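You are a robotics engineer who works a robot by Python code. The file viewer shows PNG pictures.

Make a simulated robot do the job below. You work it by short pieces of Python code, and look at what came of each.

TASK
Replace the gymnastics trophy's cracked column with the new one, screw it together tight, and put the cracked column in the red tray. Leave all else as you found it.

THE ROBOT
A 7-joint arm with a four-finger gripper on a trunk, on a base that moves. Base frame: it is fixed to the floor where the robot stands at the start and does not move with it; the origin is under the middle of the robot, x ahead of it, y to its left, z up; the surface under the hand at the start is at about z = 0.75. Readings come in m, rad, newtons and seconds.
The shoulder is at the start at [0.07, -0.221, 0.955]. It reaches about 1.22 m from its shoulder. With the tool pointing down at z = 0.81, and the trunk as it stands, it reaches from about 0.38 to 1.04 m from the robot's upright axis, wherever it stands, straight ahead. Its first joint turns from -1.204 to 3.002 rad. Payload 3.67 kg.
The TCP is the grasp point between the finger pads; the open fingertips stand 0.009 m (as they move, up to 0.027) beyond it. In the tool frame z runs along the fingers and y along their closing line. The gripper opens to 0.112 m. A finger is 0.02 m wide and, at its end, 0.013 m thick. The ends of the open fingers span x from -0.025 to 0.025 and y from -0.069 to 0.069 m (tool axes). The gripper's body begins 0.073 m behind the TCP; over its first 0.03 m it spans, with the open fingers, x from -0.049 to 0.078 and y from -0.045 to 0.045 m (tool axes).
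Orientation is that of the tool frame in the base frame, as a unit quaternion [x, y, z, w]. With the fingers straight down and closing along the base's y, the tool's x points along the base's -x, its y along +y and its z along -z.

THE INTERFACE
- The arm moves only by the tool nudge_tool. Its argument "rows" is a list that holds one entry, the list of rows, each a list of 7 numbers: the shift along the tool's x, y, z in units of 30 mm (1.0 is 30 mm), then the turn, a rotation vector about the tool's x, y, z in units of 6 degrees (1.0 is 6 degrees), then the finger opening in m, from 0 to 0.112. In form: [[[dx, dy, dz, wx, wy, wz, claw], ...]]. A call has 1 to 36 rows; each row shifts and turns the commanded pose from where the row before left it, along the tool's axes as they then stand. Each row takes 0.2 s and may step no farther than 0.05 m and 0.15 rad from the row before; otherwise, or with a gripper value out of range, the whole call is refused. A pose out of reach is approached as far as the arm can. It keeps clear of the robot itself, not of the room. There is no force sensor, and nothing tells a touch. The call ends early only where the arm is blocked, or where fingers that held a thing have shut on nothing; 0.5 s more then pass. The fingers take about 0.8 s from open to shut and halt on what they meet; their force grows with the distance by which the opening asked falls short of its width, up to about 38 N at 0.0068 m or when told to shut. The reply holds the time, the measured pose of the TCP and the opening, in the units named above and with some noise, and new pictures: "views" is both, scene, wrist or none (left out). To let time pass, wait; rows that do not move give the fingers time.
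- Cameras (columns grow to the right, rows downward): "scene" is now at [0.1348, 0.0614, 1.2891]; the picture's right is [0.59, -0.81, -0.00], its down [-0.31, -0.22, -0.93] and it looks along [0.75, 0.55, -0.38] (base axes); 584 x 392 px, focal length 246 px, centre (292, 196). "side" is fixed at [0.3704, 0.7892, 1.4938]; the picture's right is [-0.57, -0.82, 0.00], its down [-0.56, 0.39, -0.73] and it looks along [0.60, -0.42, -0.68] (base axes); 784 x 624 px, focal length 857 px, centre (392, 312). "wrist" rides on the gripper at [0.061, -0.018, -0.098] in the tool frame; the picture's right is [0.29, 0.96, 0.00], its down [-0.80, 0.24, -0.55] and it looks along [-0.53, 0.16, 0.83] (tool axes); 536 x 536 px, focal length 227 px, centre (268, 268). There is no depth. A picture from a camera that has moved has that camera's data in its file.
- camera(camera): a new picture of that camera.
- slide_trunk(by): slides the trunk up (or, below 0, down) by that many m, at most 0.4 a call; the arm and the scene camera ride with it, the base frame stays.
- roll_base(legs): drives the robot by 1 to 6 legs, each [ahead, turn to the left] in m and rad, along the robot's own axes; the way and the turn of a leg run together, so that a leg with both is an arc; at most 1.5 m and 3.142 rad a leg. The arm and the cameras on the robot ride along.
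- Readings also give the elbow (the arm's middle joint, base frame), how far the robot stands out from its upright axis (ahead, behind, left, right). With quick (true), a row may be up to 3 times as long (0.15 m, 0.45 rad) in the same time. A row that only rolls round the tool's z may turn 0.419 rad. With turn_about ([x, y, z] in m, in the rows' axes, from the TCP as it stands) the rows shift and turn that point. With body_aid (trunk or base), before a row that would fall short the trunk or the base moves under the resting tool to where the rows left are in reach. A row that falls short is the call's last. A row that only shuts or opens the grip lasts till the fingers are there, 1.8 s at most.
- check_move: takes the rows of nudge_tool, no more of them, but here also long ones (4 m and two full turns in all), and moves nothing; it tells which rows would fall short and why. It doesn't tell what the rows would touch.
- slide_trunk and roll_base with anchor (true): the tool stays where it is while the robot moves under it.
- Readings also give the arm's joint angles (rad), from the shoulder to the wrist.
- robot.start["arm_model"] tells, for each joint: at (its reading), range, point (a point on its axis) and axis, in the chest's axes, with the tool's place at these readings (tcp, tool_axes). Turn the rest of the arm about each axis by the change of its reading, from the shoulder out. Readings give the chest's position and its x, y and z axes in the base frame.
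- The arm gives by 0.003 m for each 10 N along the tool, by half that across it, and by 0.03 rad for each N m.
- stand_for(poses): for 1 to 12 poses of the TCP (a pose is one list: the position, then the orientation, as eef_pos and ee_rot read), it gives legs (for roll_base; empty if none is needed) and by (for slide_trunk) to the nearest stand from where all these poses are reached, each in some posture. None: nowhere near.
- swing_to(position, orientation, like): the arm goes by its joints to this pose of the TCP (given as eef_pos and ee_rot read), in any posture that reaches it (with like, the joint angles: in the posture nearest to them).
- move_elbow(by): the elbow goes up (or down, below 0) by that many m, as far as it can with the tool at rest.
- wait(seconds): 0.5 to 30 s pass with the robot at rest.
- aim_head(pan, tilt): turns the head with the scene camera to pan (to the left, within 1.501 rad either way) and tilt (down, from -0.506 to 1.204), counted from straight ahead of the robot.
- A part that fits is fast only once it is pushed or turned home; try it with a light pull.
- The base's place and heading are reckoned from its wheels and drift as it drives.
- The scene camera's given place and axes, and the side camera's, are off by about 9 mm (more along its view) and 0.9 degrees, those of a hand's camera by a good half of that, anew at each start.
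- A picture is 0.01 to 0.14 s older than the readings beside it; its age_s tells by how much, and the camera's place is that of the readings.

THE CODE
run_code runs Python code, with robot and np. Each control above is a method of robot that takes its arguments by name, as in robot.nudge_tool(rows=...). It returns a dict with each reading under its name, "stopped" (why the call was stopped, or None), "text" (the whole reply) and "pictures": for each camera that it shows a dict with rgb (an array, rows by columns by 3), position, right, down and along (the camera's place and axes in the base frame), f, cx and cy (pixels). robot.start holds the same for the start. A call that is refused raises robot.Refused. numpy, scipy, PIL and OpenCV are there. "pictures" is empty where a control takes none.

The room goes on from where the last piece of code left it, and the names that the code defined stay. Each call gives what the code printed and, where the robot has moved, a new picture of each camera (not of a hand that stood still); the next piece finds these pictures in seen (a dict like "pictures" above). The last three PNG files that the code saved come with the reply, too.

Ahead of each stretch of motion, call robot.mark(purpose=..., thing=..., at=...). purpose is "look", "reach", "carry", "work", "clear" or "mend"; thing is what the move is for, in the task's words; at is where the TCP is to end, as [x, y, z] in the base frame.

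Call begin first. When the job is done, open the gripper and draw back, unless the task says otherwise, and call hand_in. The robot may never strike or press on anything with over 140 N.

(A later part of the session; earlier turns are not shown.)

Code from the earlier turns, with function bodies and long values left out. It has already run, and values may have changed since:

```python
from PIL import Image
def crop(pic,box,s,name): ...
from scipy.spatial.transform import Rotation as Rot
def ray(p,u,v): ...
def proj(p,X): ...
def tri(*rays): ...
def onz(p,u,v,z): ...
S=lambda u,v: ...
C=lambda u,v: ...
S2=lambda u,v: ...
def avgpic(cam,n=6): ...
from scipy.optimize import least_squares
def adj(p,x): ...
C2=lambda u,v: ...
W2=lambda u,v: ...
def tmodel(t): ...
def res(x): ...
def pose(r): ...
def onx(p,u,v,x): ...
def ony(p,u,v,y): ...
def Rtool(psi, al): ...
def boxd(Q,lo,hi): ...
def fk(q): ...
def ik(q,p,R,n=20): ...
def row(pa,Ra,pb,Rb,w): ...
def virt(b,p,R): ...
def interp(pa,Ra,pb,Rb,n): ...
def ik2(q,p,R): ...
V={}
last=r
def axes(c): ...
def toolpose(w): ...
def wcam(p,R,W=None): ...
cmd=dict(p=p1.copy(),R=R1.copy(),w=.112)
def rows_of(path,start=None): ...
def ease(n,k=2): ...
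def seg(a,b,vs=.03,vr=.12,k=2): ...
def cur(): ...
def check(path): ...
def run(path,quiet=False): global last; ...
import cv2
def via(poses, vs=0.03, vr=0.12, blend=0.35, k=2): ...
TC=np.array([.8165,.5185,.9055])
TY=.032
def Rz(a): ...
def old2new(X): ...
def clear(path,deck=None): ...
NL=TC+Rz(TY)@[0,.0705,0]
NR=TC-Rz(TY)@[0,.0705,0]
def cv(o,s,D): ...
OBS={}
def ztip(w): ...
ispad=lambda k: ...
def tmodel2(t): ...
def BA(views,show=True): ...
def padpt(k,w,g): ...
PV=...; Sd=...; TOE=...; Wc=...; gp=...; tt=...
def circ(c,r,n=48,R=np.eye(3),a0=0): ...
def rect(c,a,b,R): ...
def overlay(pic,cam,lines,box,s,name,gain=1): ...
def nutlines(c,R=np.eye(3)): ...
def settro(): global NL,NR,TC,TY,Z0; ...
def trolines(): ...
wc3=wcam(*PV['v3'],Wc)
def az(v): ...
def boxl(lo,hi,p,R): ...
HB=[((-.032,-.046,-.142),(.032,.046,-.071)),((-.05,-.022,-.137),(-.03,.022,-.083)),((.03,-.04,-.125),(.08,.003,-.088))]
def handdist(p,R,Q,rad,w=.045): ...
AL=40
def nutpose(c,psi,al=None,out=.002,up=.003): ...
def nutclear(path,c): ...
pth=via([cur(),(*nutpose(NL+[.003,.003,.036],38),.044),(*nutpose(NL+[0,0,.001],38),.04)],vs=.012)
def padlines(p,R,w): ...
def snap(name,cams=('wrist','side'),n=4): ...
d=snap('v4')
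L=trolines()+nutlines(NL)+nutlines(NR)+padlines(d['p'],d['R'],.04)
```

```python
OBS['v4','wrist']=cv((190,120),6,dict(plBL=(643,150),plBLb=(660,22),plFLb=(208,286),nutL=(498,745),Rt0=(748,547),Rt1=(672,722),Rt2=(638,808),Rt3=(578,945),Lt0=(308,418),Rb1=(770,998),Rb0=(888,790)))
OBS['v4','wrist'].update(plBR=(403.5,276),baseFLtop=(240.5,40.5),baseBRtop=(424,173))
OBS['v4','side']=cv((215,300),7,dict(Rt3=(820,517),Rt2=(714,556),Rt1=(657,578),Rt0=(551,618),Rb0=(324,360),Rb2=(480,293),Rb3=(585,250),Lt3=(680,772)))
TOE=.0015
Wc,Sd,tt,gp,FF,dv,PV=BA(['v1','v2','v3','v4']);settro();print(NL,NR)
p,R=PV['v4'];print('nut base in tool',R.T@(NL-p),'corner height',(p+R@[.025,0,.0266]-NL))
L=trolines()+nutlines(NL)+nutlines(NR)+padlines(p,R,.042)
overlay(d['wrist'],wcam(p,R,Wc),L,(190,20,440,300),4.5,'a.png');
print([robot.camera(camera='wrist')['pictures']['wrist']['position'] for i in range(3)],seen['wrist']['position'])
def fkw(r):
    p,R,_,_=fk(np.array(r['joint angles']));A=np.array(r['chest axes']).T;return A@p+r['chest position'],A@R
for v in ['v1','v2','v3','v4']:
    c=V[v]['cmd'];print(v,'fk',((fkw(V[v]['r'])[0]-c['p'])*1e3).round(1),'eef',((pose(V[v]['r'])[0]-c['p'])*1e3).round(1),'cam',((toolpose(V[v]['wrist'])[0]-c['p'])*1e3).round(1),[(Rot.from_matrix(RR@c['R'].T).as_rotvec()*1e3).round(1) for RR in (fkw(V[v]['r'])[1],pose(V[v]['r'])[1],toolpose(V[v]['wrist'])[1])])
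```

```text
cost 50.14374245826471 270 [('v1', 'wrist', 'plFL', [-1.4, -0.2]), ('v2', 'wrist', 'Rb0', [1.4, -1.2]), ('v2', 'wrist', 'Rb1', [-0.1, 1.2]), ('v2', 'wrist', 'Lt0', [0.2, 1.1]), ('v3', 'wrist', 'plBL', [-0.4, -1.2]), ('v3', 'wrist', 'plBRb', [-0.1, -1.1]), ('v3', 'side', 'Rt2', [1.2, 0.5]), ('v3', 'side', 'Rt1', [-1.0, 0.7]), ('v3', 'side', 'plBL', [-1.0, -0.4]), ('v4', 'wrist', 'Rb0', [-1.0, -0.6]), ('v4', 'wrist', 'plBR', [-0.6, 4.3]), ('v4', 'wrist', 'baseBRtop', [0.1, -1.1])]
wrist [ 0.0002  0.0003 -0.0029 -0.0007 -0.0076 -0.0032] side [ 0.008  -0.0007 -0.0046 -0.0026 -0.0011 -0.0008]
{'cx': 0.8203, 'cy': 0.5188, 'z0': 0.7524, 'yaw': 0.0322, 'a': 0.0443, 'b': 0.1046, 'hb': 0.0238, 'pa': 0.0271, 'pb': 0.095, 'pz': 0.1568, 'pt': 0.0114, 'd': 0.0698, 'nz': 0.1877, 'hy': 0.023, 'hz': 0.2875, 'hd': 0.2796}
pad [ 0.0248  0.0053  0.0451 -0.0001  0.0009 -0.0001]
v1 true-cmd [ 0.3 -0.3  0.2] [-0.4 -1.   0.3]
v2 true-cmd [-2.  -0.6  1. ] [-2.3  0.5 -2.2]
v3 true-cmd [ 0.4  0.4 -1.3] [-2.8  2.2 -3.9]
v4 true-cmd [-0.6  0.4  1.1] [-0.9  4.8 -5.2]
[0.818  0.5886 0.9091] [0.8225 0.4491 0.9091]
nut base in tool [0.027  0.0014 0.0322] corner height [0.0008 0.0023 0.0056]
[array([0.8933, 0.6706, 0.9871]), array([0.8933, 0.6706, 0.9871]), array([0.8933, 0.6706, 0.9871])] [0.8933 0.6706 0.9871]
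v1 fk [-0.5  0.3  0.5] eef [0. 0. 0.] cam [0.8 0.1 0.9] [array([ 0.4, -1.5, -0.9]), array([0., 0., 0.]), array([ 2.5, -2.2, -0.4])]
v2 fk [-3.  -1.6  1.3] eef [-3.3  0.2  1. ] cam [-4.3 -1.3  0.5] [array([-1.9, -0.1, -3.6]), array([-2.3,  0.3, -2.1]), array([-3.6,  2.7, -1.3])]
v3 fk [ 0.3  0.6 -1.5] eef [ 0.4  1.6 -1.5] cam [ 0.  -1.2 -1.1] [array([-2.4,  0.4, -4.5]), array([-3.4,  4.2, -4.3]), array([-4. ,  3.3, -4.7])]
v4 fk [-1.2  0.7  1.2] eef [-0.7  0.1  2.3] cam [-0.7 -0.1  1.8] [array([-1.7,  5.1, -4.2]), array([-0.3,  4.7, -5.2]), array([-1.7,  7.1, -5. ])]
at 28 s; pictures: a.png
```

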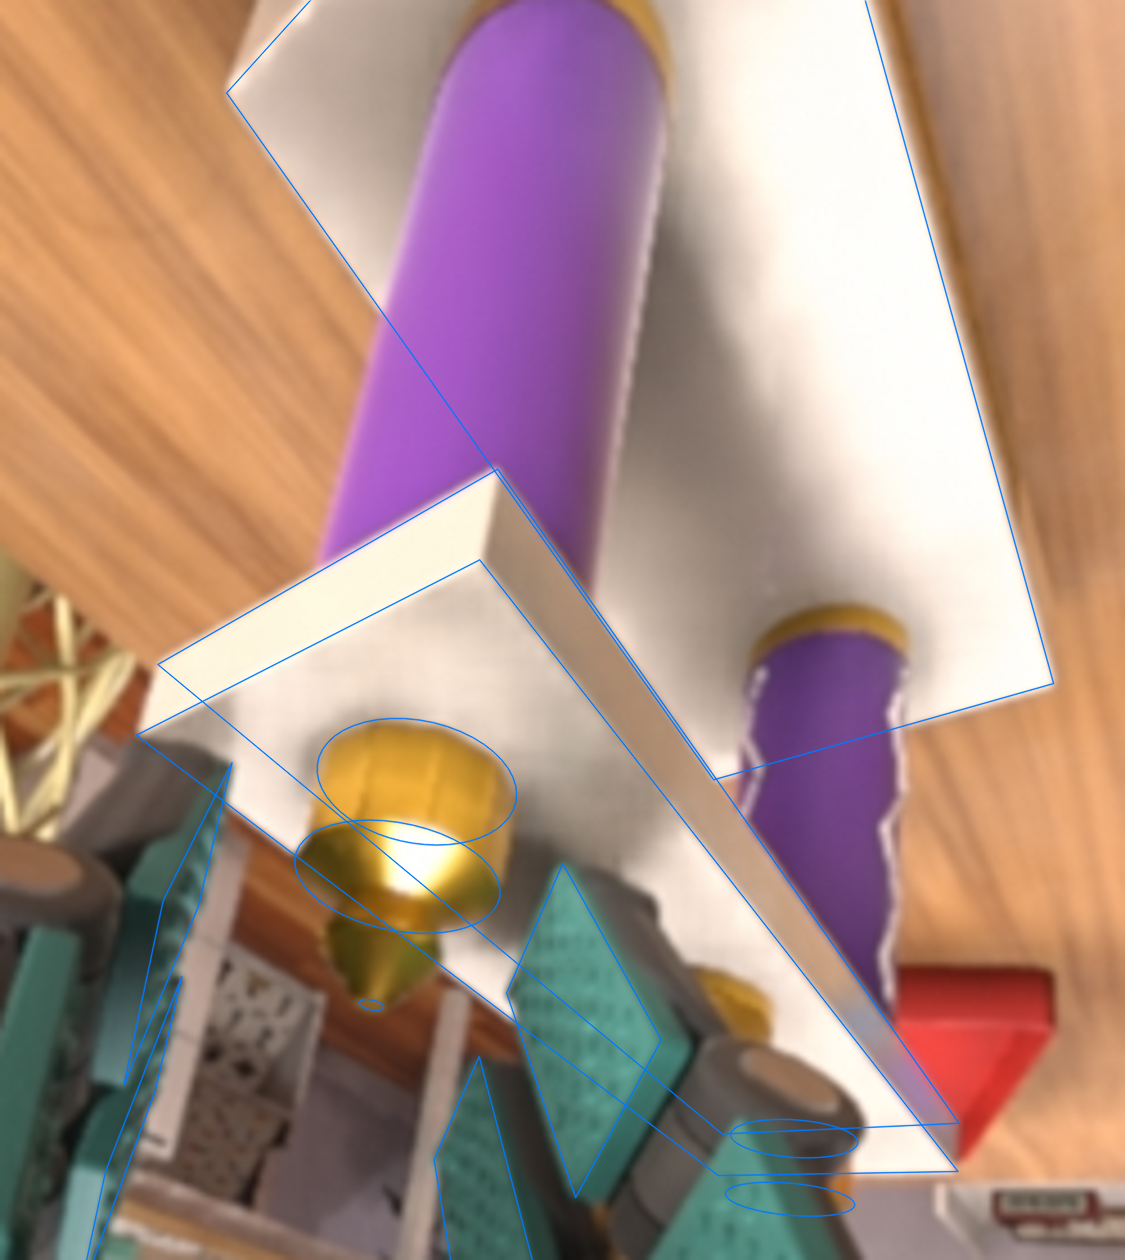

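```python
del OBS['v4','wrist']['plBR']
pt=cmd['p']+cmd['R']@[0,.0012,0]+[0,0,-.0016]
run([(pt,cmd['R'],.035),(pt,cmd['R'],.031),(pt,cmd['R'],.031)])
def meas(d):
    A=[fkw(d['r']),pose(d['r']),toolpose(d['wrist'])]
    return np.mean([a[0] for a in A],0),Rot.from_matrix([a[1] for a in A]).mean().as_matrix()
def snap(name,cams=('wrist','side'),n=4):
    d={c:avgpic(c,n) for c in cams};d['r']=last;d['cmd']=dict(cmd);V[name]=d
    d['p'],d['R']=meas(d);print(name,'meas-cmd',((d['p']-cmd['p'])*1e3).round(1),(Rot.from_matrix(d['R']@cmd['R'].T).as_rotvec()*1e3).round(1));return d
def nutlines(c,R=np.eye(3)): return [circ(c,.0125,R=R),circ(c+R@[0,0,.014],.0125,R=R),circ(c+R@[0,0,.031],.0015,R=R)]
d=snap('v5')
L=trolines()+nutlines(NL)+nutlines(NR)+padlines(d['p'],d['R'],last['gripper_width'])
overlay(d['wrist'],wcam(d['p'],d['R'],Wc),L,(190,120,370,300),6,'a.png');overlay(d['side'],Sd,L,(215,300,365,450),7,'b.png');
```

```text
t 29.0 p [0.8177 0.5895 0.9489] err mm [-1.   1.1  0.4] mrad [-1.  5. -5.] w 0.0312 q [ 2.08 -0.32 -0.16  1.62  0.16 -1.17  2.8 ] chest 1.3048
v5 meas-cmd [-0.9  0.7  1.5] [-1.2  6.5 -4.7]
at 29 s; pictures: scene, wrist, side, a.png, b.png
```

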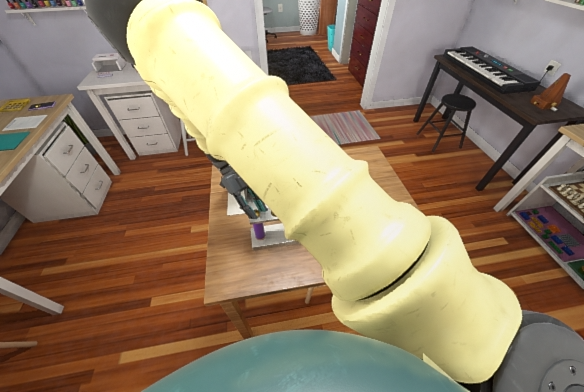

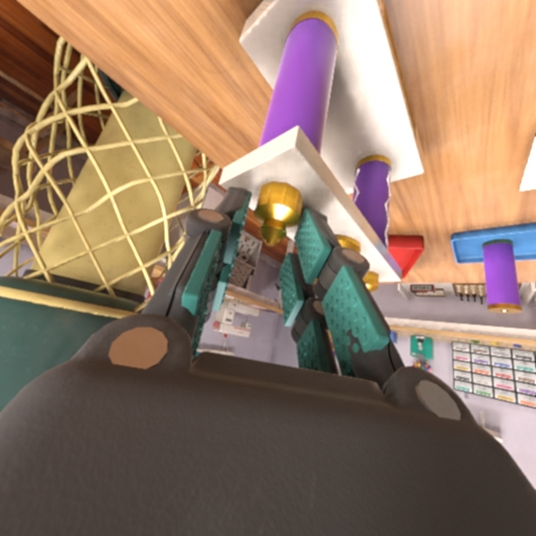

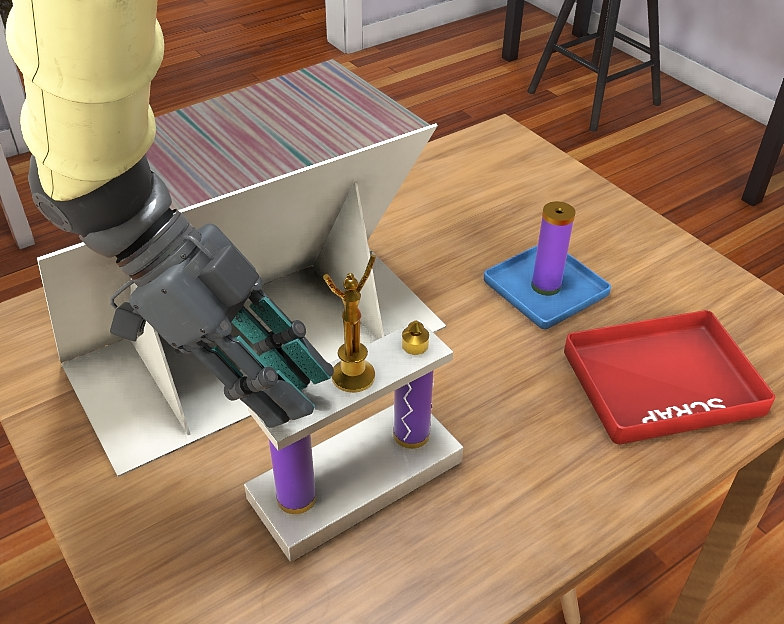

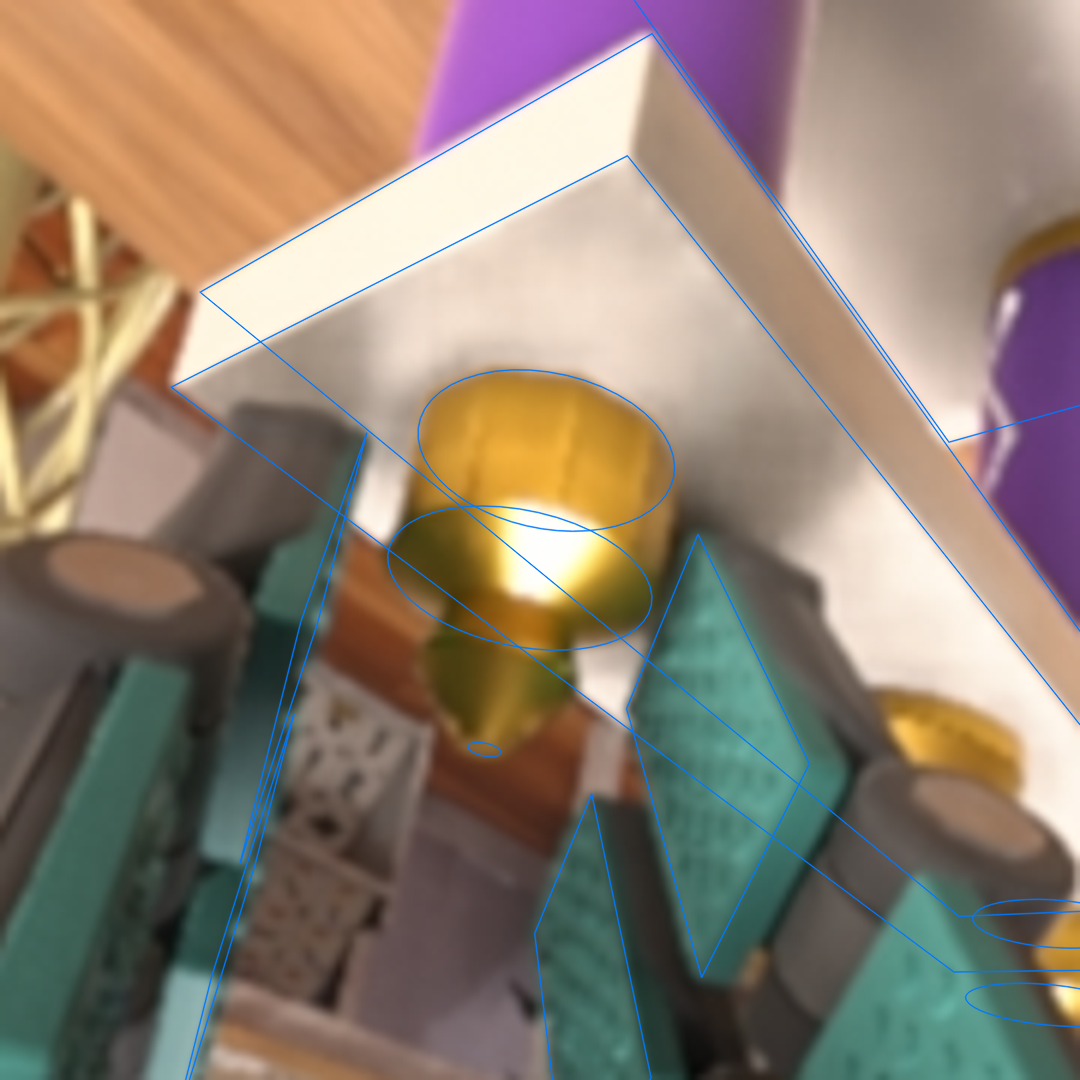

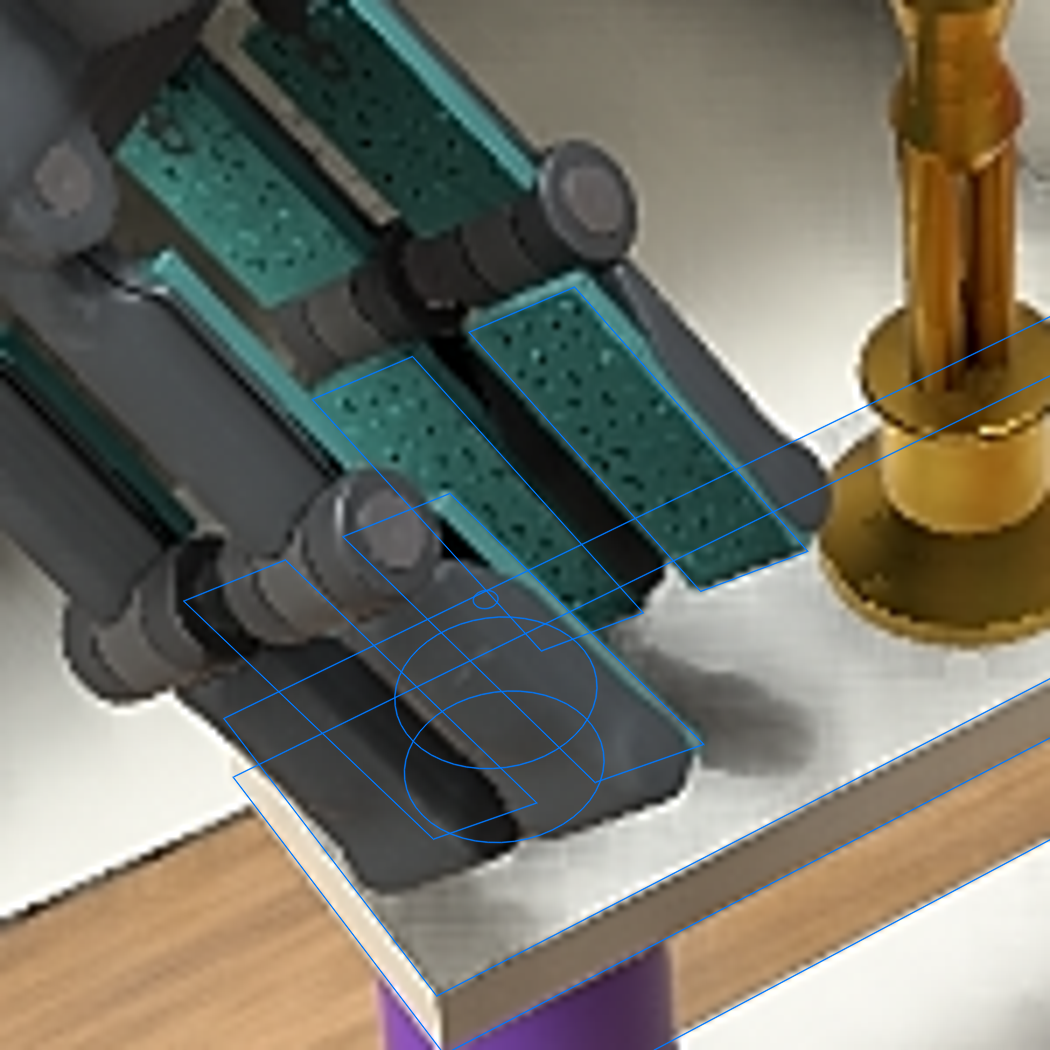

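```python
from scipy.ndimage import map_coordinates,gaussian_filter
def edge_obs(pic,cam,segs,rng=3.,step=2.,thr=6):
    # segs: list of (A,B) 3D; returns (index, s, uv, normal)
    im=np.asarray(pic['rgb'],float);out=[];ts=np.arange(-rng-1,rng+1.01,.25)
    for i,(A,B) in enumerate(segs):
        a,b=proj(cam,A),proj(cam,B);Ln=np.linalg.norm(b-a);t=(b-a)/Ln;n=np.array([-t[1],t[0]]);m=max(int(Ln/step),1)
        for s in (np.arange(m)+.5)/m:
            c=proj(cam,A+(B-A)*s)
            if not(4<c[0]<im.shape[1]-4 and 4<c[1]<im.shape[0]-4): continue
            G=c+ts[:,None,None]*n+np.array([-.7,0,.7])[None,:,None]*t-.5
            pr=np.stack([map_coordinates(im[...,k],[G[...,1],G[...,0]],order=1).mean(1) for k in range(3)],1)
            g=np.linalg.norm(pr[8:]-pr[:-8],axis=1)/2;j=g.argmax()
            if g[j]<thr or j in (0,len(g)-1): continue
            lo,hi=max(j-4,0),min(j+5,len(g));wg=np.maximum(g[lo:hi]-.6*g[j],0)
            out.append((i,s,c+n*(ts[4:-4][lo:hi]@wg/wg.sum()),n))
    return out
def edge_fit(jobs,x0,sig,rngs=(4,2.5,2),**kw):
    # jobs: list of (pic, f(x)->(cam,segs))
    x=np.array(x0,float);x0=x.copy()
    for rng in rngs:
        O=[edge_obs(pic,*f(x),rng=rng,**kw) for pic,f in jobs]
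        def res(x):
            r=list((x-x0)/sig)
            for (pic,f),o in zip(jobs,O):
                if not o: continue
                cam,sg=f(x);X=np.array([sg[i][0]+(sg[i][1]-sg[i][0])*s for i,s,_,_ in o])
                r+=list(((proj(cam,X)-[q[2] for q in o])*[q[3] for q in o]).sum(1)/.4)
            return np.array(r)
        s=least_squares(res,x,loss='cauchy',x_scale=np.array(sig)*np.ones(len(x)));x=s.x
    return x,round(float(np.median(np.abs(s.fun))*.4),2),len(s.fun)
def basesegs(b):
    R=Rz(b[2]);a,bb,h=tt[4:7];f=lambda x,y,z:R@[x*a,y*bb,z*h]+[b[0],b[1],Z0]
    return [(f(.95,1,1),f(-.95,1,1)),(f(-1,.97,1),f(-1,-.97,1)),(f(-.95,-1,1),f(.2,-1,1)),(f(1,.97,1),f(1,.75,1)),(f(1,.25,1),f(1,-.6,1)),(f(-1,1,.1),f(-1,1,.9)),(f(-1,-1,.1),f(-1,-1,.9)),(f(1,1,.1),f(1,1,.9))]
def fitbase(pic,b0): return edge_fit([(pic,lambda b:(Sd,basesegs(b)))],b0,[.01,.01,.1])
B0=fitbase(V['v5']['side'],[tt[0],tt[1],tt[3]]);print(B0,tt[[0,1,3]],fitbase(V['v1']['side'],B0[0]));B0=B0[0];Bn=B0.copy()
def based(d):
    global Bn
    Bn,e,n=fitbase(d['side'],Bn);print('base moved mm,mm,mrad',((Bn-B0)*1e3).round(1),e,n)
def sync(d): cmd.update(p=d['p'].copy(),R=d['R'].copy())
def turn(a,c,deg,dz=0,w=None,vr=.11,k=2):
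    p,R,w0=a;w=w0 if w is None else w;n=1
    while np.diff(np.r_[0,ease(n,k)]).max()*abs(np.radians(deg))>vr: n+=1
    return [(c+Rz(np.radians(deg)*s)@(p-c)+[0,0,dz*s],Rz(np.radians(deg)*s)@R,w) for s in ease(n,k)]
def grip(a,w): return [(a[0],a[1],w)]
sync(V['v5'])
robot.mark(purpose='work',thing='left finial nut: unscrew it',at=list(nutpose(NL,182)[0]))
g=grip(cur(),.016);run(g+turn(g[-1],NL,36,vr=.08))
d=snap('v6');based(d)
def show(d,L,wb=(190,120,370,300),sb=(215,300,365,450)):
    L=L+padlines(d['p'],d['R'],d['r']['gripper_width'])
    a=overlay(d['wrist'],wcam(d['p'],d['R'],Wc),L,wb,750/(wb[3]-wb[1]),None);b=overlay(d['side'],Sd,L,sb,750/(sb[3]-sb[1]),None);h=min(len(a),len(b))
    Image.fromarray(np.hstack([a[:h],b[:h]])).save('a.png')
show(d,trolines()+nutlines(NL))
```

```text
(array([0.8198, 0.5186, 0.0279]), 0.22, 221) [0.8203 0.5188 0.0322] (array([0.8198, 0.5188, 0.0284]), 0.2, 220)
t 31.8 p [0.8177 0.5894 0.9488] err mm [ 0.1  0.5 -1.2] mrad [ 4. -9.  3.] w 0.0261 q [ 2.15 -0.34  0.01  1.73 -0.32 -0.97  2.69] chest 1.3046
v6 meas-cmd [ 0.2 -0.3  0.4] [ 2.5 -8.   1.5]
base moved mm,mm,mrad [0.  0.1 2.1] 0.24 221
at 32 s; pictures: scene, wrist, side, a.png
```

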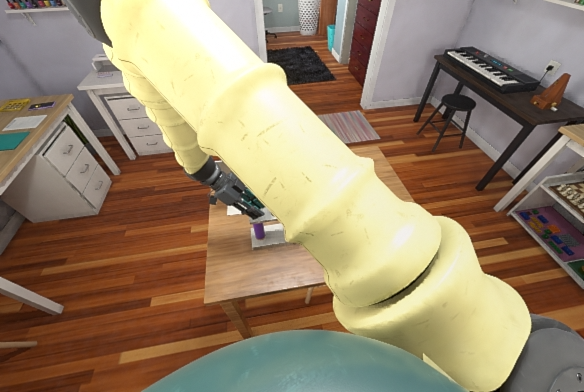

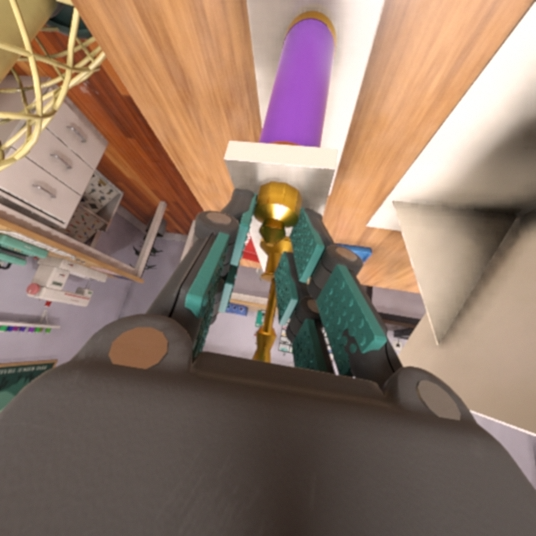

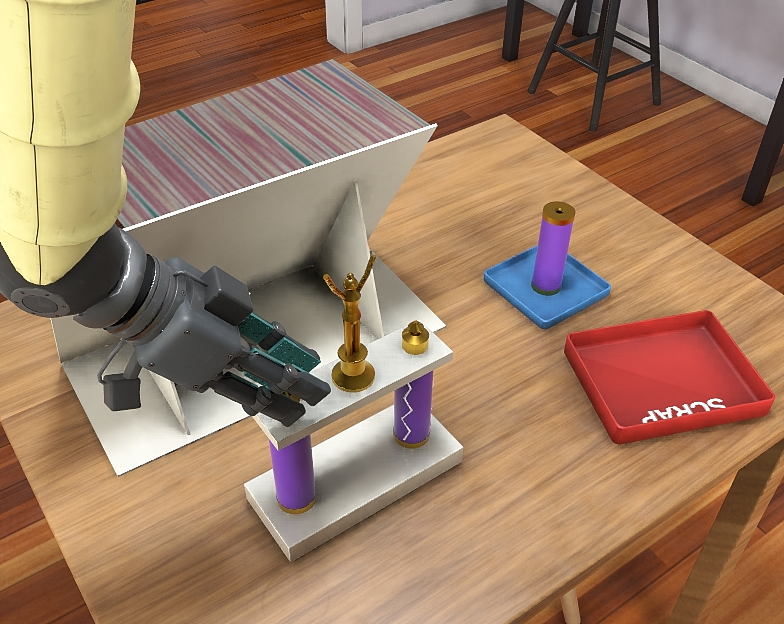

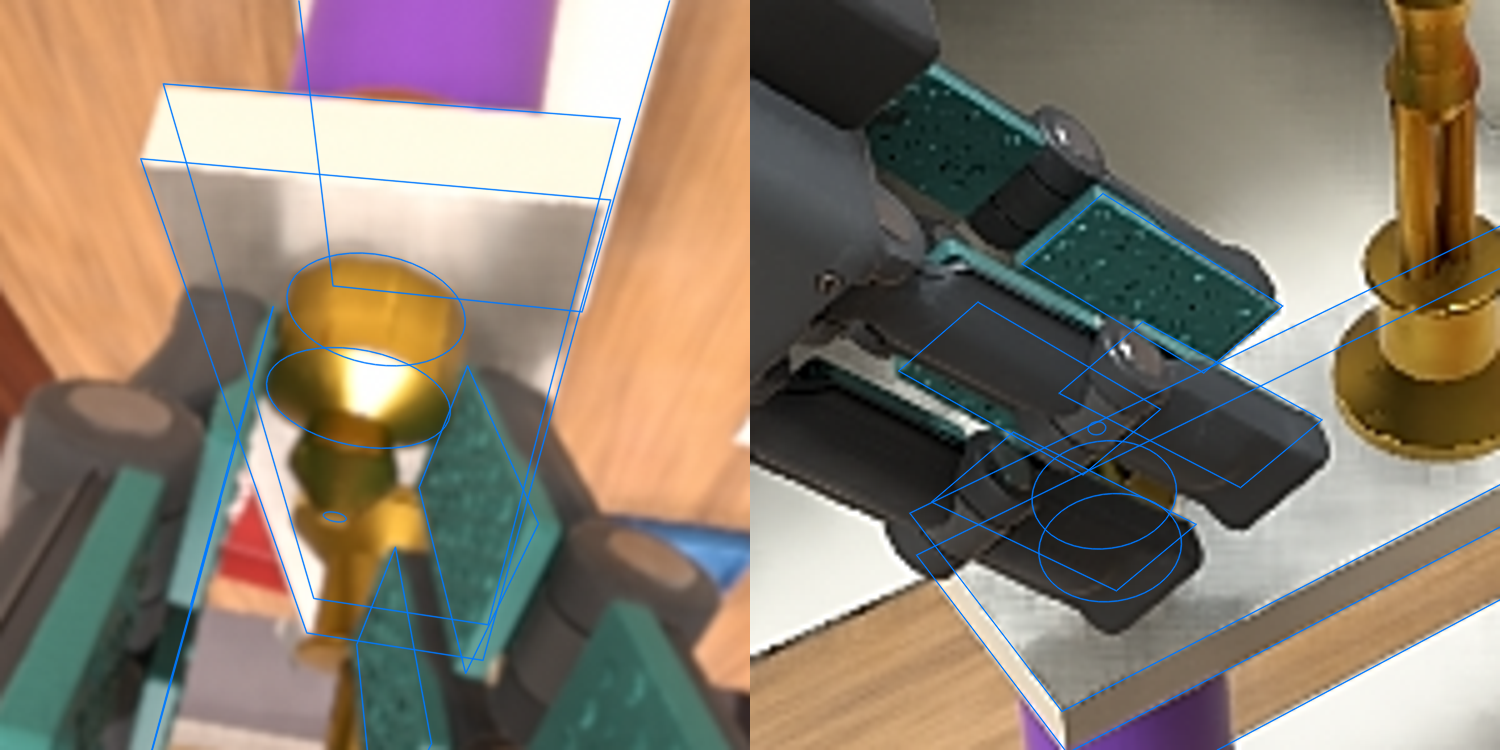

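```python
d5=V['v5'];Tm=cmd['R']@d5['R'].T
cmd.update(p=cmd['p']+Tm@(d5['cmd']['p']-d5['p']),R=Tm@d5['cmd']['R'])
E=np.array([-.0009,.0003,.0016])
pth=turn(cur(),NL-E,108,dz=.0006);print(check(pth)['text'],clear(pth))
run(pth)
d=snap('v7');based(d);show(d,trolines()+nutlines(NL))
```

```text
every row is in reach (np.float64(0.0151), np.float64(0.1095))
t 36.1 p [0.8167 0.5884 0.9506] err mm [-1.8  0.5  1.5] mrad [ 4. -6. -4.] w 0.0261 q [ 2.14  0.27  0.39  2.28 -2.49 -1.    2.64] chest 1.3045
v7 meas-cmd [-1.3  0.6  1.8] [ 4.4 -6.3 -3.4]
base moved mm,mm,mrad [-0.3  0.3  4.3] 0.22 217
at 36 s; pictures: scene, wrist, side, a.png
```

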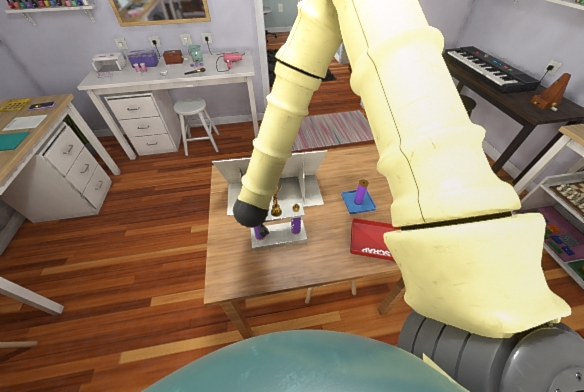

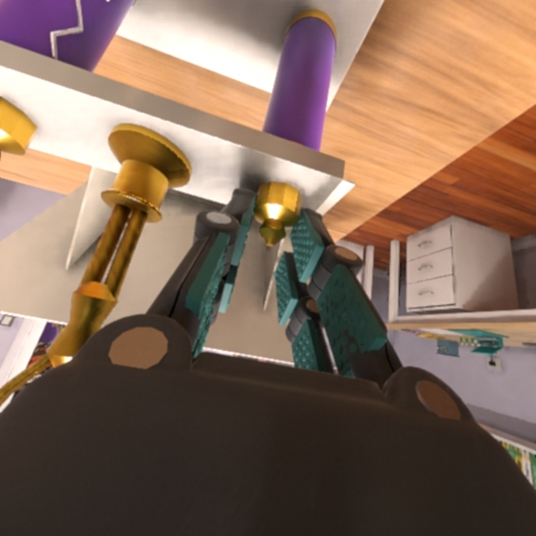

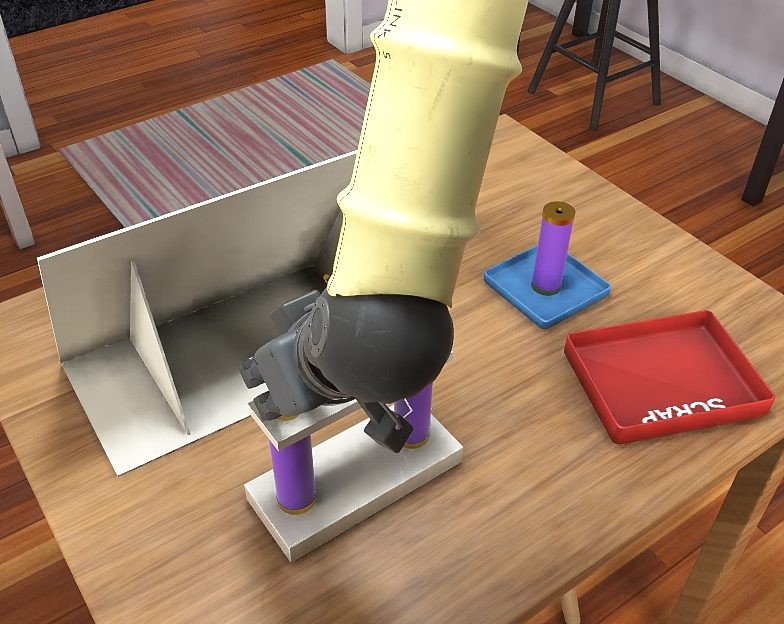

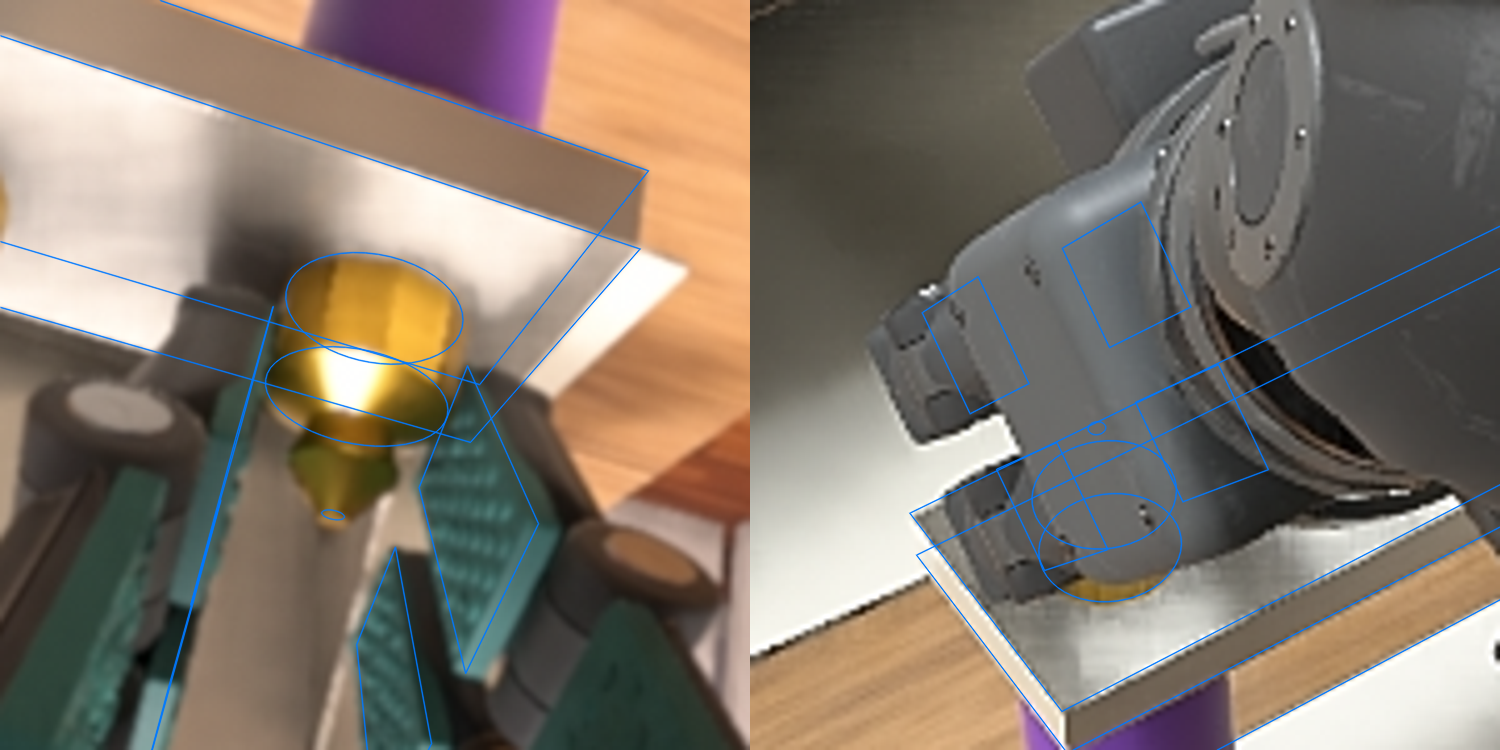

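```python
def raybox(o,X,lo,hi):
    D=X-o;D=np.where(np.abs(D)<1e-9,1e-9,D);t1=(np.array(lo)-o)/D;t2=(np.array(hi)-o)/D
    tn=np.minimum(t1,t2).max(1);tf=np.maximum(t1,t2).min(1);return (tn<tf)&(tf>0)&(tn<1)
def handocc(d,campos,X,m=.002):
    p,R=d['p'],d['R'];w=d['r']['gripper_width']/2;o=R.T@(campos-p);Xt=(X-p)@R;oc=raybox(o,Xt,(-.034,-.05,-.3),(.034,.05,-.066))
    if np.linalg.norm(o)>.2: oc|=raybox(o,Xt,*HB[1])|raybox(o,Xt,*HB[2])|raybox(o,Xt,(-.055,-.055,-.3),(.055,.055,-.16))
    for s in (1,-1):
        f=np.array([1,s,1]);oc|=raybox(o*f,Xt*f,(-.025-m,w-m*.3,-.02),(.025+m,w+.015+m,ztip(2*w)+m))|raybox(o*f,Xt*f,(-.028-m,min(w,.015)-m,-.075),(.028+m,w+.021+m,ztip(2*w)-.04))
    return oc
def subdiv(segs,L=.005):
    out=[]
    for A,B in segs:
        n=max(int(np.linalg.norm(B-A)/L),1);Pn=np.linspace(A,B,n+1);out+=list(zip(Pn[:-1],Pn[1:]))
    return out
def boxsegs(a,b,h,o):
    # box with top centre at the origin; visible edges from o (own frame)
    vx={1:o[0]>a,-1:o[0]<-a};vy={1:o[1]>b,-1:o[1]<-b};sg=[];f=lambda *v:np.array(v,float)
    for s in (1,-1):
        sg+=[(f(s*a,-b,0),f(s*a,b,0)),(f(-a,s*b,0),f(a,s*b,0))]
        if vx[s]: sg.append((f(s*a,-b,-h),f(s*a,b,-h)))
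        if vy[s]: sg.append((f(-a,s*b,-h),f(a,s*b,-h)))
        for t in (1,-1):
            if vx[s] or vy[t]: sg.append((f(s*a,t*b,-.1*h),f(s*a,t*b,-.9*h)))
    return subdiv(sg)
def lathesegs(prof,o,front=(),full=(),n=24):
    a0=np.arctan2(o[1],o[0]);rho=np.hypot(o[0],o[1]);sg=[];P3=lambda r,z,a:np.array([r*np.cos(a),r*np.sin(a),z])
    for (r1,z1),(r2,z2) in prof:
        k=(r2-r1)/(z2-z1);c=(r1+k*(o[2]-z1))/rho
        if abs(c)<1:
            for s in (1,-1): a=a0+s*np.arccos(c);sg+=subdiv([(P3(r1,z1,a),P3(r2,z2,a))])
    for lst,sp in ((front,1.3),(full,np.pi)):
        for r,z in lst:
            A=a0+np.linspace(-sp,sp,int(n*sp/np.pi)+1);sg+=[(P3(r,z,a),P3(r,z,b)) for a,b in zip(A,A[1:])]
    return sg
def nutsegs(o): return lathesegs([((.0123,.001),(.0123,.013)),((.0072,.0235),(.002,.0305))],o,front=[(.0122,0),(.0122,.014)])
def vis(d,campos,sg,c,R):
    X=np.array([(A+B)/2 for A,B in sg])@R.T+c;return [s for s,o in zip(sg,handocc(d,campos,X)) if not o]
def place(sg,c,R): return [(R@A+c,R@B+c) for A,B in sg]
def fitnut(d,c,side,name=None):
    # pose of deck and of one finial, as the hand camera sees them
    cam=wcam(d['p'],d['R'],Wc);o=cam['position'];Rd=Rz(TY);h=TC+Rd@[0,side*.07,0]
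    sp=[(A-[0,side*.07,0],B-[0,side*.07,0]) for A,B in vis(d,o,boxsegs(tt[7],tt[8],tt[10],Rd.T@(o-TC)),TC,Rd)];sn=vis(d,o,nutsegs(o-c),c,np.eye(3))
    f=lambda x:(cam,place(sp,h+x[:3],Rot.from_rotvec(x[3:6]).as_matrix()@Rd)+place(sn,c+x[:3]+x[6:9],np.eye(3)))
    x,e,n=edge_fit([(d['wrist'],f)],np.zeros(9),[.001,.001,.001,.003,.003,.01,.0001,.0001,.003],step=1.5)
    if name: overlay(d['wrist'],cam,[np.array(s) for s in f(x)[1]],(190,120,370,300),6,name)
    print('deck shift',(x[:3]*1e3).round(1),(x[3:6]*1e3).round(0),'nut above hole',((c+x[6:9]-h)*1e3).round(2),e,n);return h+x[:3],c+x[:3]+x[6:9]
for v in ['v4','v5','v6','v7']: fitnut(V[v],NL,1,'a.png')
```

```text
deck shift [1.7 1.8 2.7] [ 40.  27. -22.] nut above hole [-0.   -1.29 -2.06] 0.25 406
deck shift [1.7 2.6 3.2] [ 31.  26. -20.] nut above hole [-0.03 -1.31 -2.27] 0.22 425
deck shift [-0.1  0.  -0.9] [ 78.  40. -46.] nut above hole [ 0.55 -0.18  1.01] 0.29 278
deck shift [-0.7 -0.6  0.6] [ 0. -4.  1.] nut above hole [-2.17  0.32  1.57] 0.14 671
at 36 s; pictures: a.png
```

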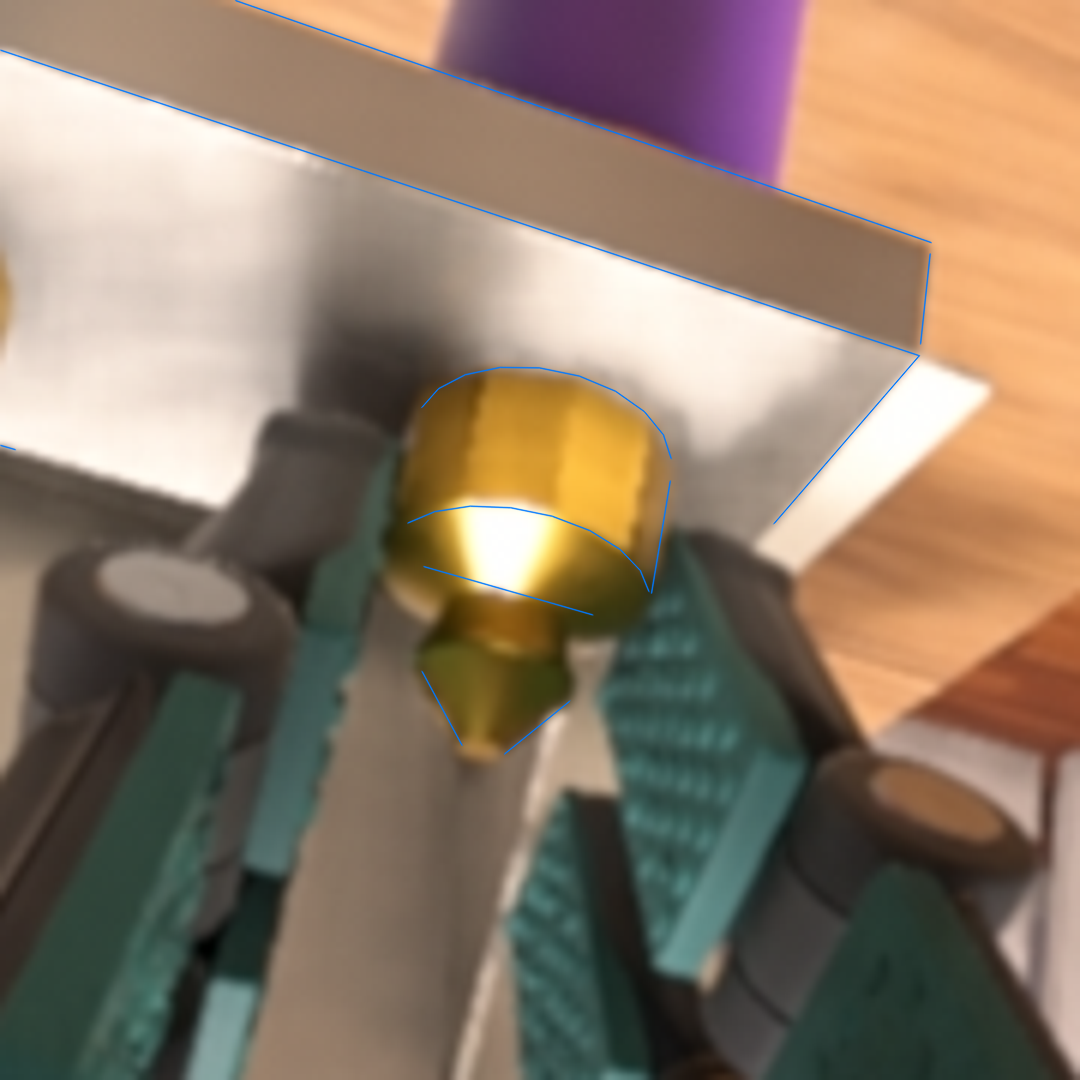

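```python
def edge_fit(jobs,x0,sig,rngs=(3,2,1.5),wt=.3,**kw):
    x=np.array(x0,float);x0=x.copy()
    for rng in rngs:
        O=[edge_obs(pic,*f(x),rng=rng,**kw) for pic,f in jobs]
        O=[tuple(np.array(a) for a in zip(*o)) if o else None for o in O]
        def raw(x):
            r=[]
            for (pic,f),o in zip(jobs,O):
                if o is None: continue
                cam,sg=f(x);sg=np.array(sg)[o[0]];X=sg[:,0]+(sg[:,1]-sg[:,0])*o[1][:,None]
                r.append(((proj(cam,X)-o[2])*o[3]).sum(1))
            return np.concatenate(r)
        def res(x):
            e=raw(x)/.4;return np.r_[(x-x0)/sig,wt*np.sign(e)*np.sqrt(np.log1p(e*e))]
        x=least_squares(res,x,x_scale=np.array(sig)*np.ones(len(x))).x
    return x,round(float(np.median(np.abs(raw(x)))),2),len(raw(x))
def place(sg,c,R): return list(np.array(sg)@R.T+c) if len(sg) else []
def nutsegs(o): return lathesegs([((.0125,.001),(.0125,.013)),((.0072,.0238),(.002,.0308))],o,front=[(.0123,0),(.0125,.014)])
def fitnut(d,c,side,name=None,sxy=.00003):
    cam=wcam(d['p'],d['R'],Wc);o=cam['position'];Rd=Rz(TY);h=TC+Rd@[0,side*.07,0]
    sp=[(A-[0,side*.07,0],B-[0,side*.07,0]) for A,B in vis(d,o,boxsegs(tt[7],tt[8],tt[10],Rd.T@(o-TC)),TC,Rd)];sn=vis(d,o,nutsegs(o-c),c,np.eye(3))
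    f=lambda x:(cam,place(sp,h+x[:3],Rot.from_rotvec(x[3:6]).as_matrix()@Rd)+place(sn,c+x[:3]+x[6:9],np.eye(3)))
    x,e,n=edge_fit([(d['wrist'],f)],np.zeros(9),[.0007,.0007,.0002,.001,.001,.005,sxy,sxy,.003],step=1.5)
    if name: overlay(d['wrist'],cam,[np.array(s) for s in f(x)[1]],(190,120,370,300),5,name)
    print('deck shift',(x[:3]*1e3).round(1),(x[3:6]*1e3).round(0),'nut above hole',((c+x[6:9]-h)*1e3).round(2),e,n);return h+x[:3],c+x[:3]+x[6:9]
for v in ['v3','v4','v5','v6','v7']: fitnut(V[v],NL,1,'a.png')
B0=fitbase(V['v5']['side'],B0)[0];print(B0);based(V['v7'])
```

```text
deck shift [ 1.2 -0.1  0. ] [-0.  0. -0.] nut above hole [ 0.01 -0.2   1.32] 0.2 242
deck shift [ 0.3 -0.1 -0. ] [-0.  0. -0.] nut above hole [ 0.01 -0.2  -0.19] 0.2 372
deck shift [0.1 0.2 0. ] [ 0. -0. -1.] nut above hole [ 0.01 -0.2  -0.25] 0.31 410
deck shift [-0.1 -0.2  0. ] [-0.  0. -1.] nut above hole [ 0.01 -0.2   0.05] 0.28 223
deck shift [-0.3 -0.3  0.2] [-1. -1.  1.] nut above hole [ 0.01 -0.19  0.3 ] 0.16 639
[0.8198 0.5185 0.0276]
base moved mm,mm,mrad [-0.3  0.4  4.6] 0.23 212
at 36 s; pictures: a.png
```

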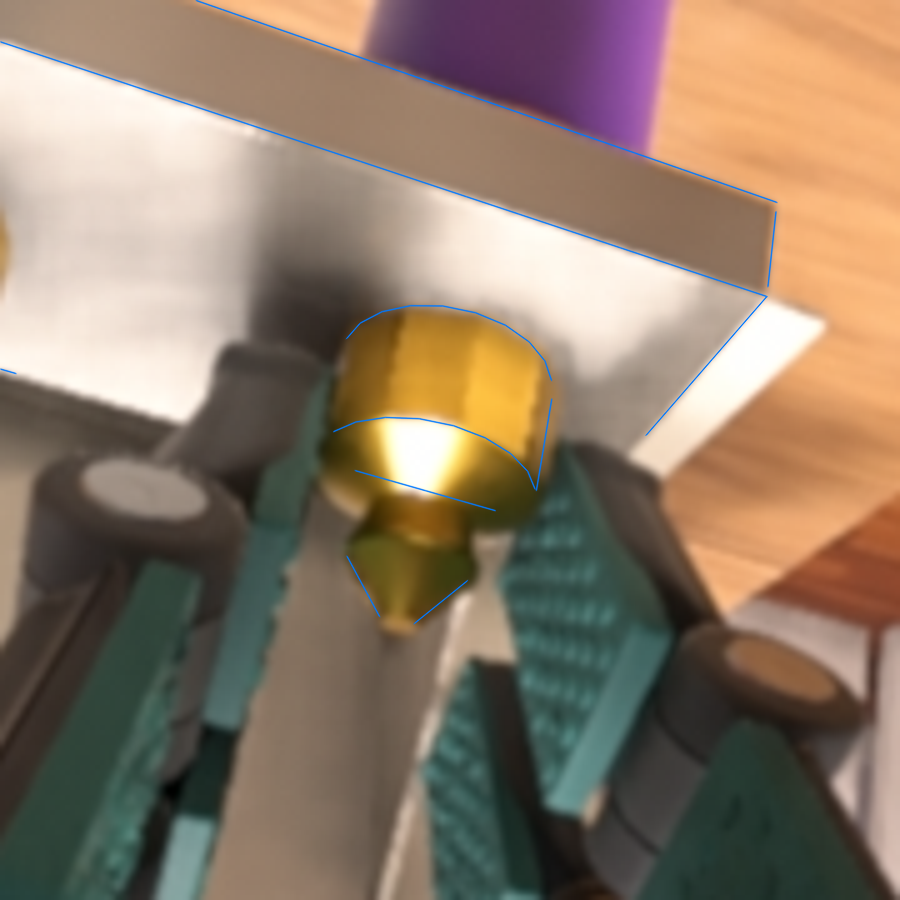

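```python
def psi_of(R): return np.degrees(np.arctan2(R[1,0],R[0,0]))
def stroke(c,a0,a1,z0,z1,w,vr=.12,k=2):
    n=1
    while np.diff(np.r_[0,ease(n,k)]).max()*abs(np.radians(a1-a0))>vr: n+=1
    return [(*nutpose(c-E+[0,0,z0+(z1-z0)*s],a0+(a1-a0)*s),w) for s in ease(n,k)]
NL=NL+[-.0003,0,0]
print('offset now',(cmd['p']-nutpose(NL-E,182)[0])*1e3,psi_of(cmd['R']))
for lo in (38,2,-15):
    print(lo,check(stroke(NL,182,lo,0,0,.036,.14))['text'],clear(stroke(NL,182,lo,0,0,.036,.14)))
```

```text
offset now [ 0.0761 -0.3562  1.7947] -178.00000000000003
38 every row is in reach (np.float64(0.0088), np.float64(0.0559))
2 every row is in reach (np.float64(0.0088), np.float64(0.0367))
-15 every row is in reach (np.float64(0.005), np.float64(0.0367))
at 36 s; pictures: scene, wrist, side
```

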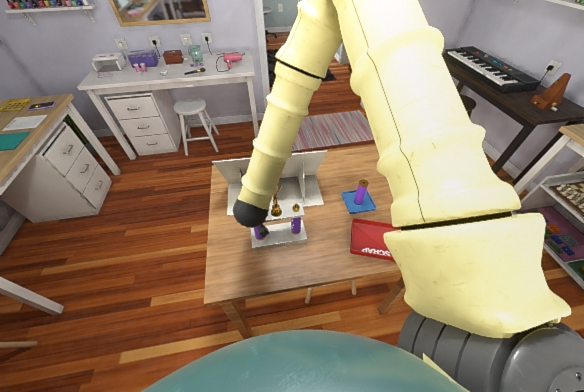

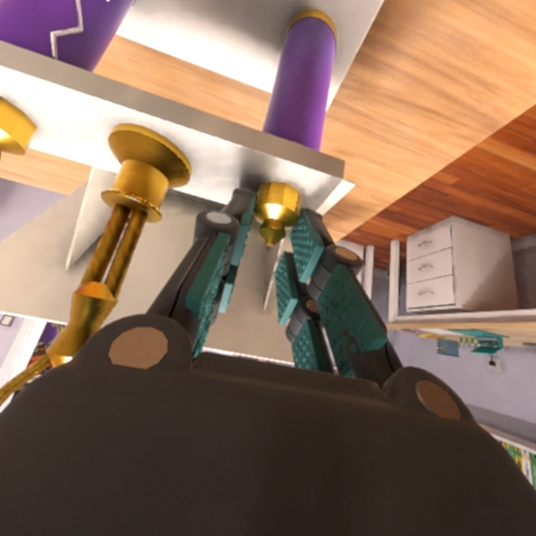

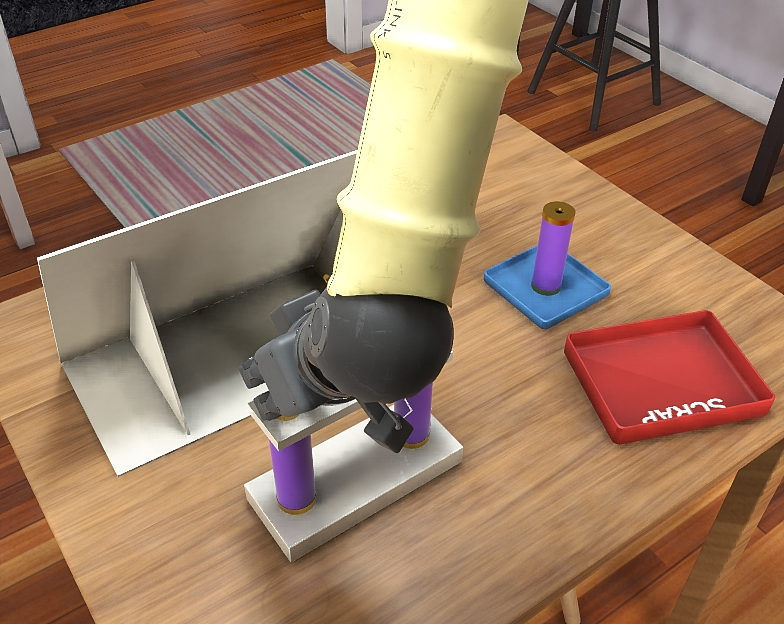

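```python
robot.mark(purpose='work',thing='left finial nut: unscrew it',at=list(nutpose(NL,182)[0]))
run(grip(cur(),.037)+stroke(NL,182,2,.0018,.001,.037,.13))
d=snap('v8');based(d);h,c=fitnut(d,NL+[0,0,.0005],1);print('nut in tool',d['R'].T@(c-d['p']));show(d,trolines()+nutlines(NL))
```

```text
t 42.7 p [0.8188 0.5873 0.951 ] err mm [-0.1 -1.   2.7] mrad [ 3. -4. -4.] w 0.0367 q [ 2.06 -0.27 -0.28  1.64  0.57 -1.25  3.  ] chest 1.3051
v8 meas-cmd [-0.1 -1.6  2.9] [ 2.2 -2.6 -4. ]
base moved mm,mm,mrad [-0.3 -0.   3.8] 0.23 213
deck shift [-1.2 -0.4  0.2] [-0.  0.  2.] nut above hole [-0.29 -0.19  0.23] 0.21 555
nut in tool [ 0.025  -0.0014  0.0334]
at 43 s; pictures: scene, wrist, side, a.png
```

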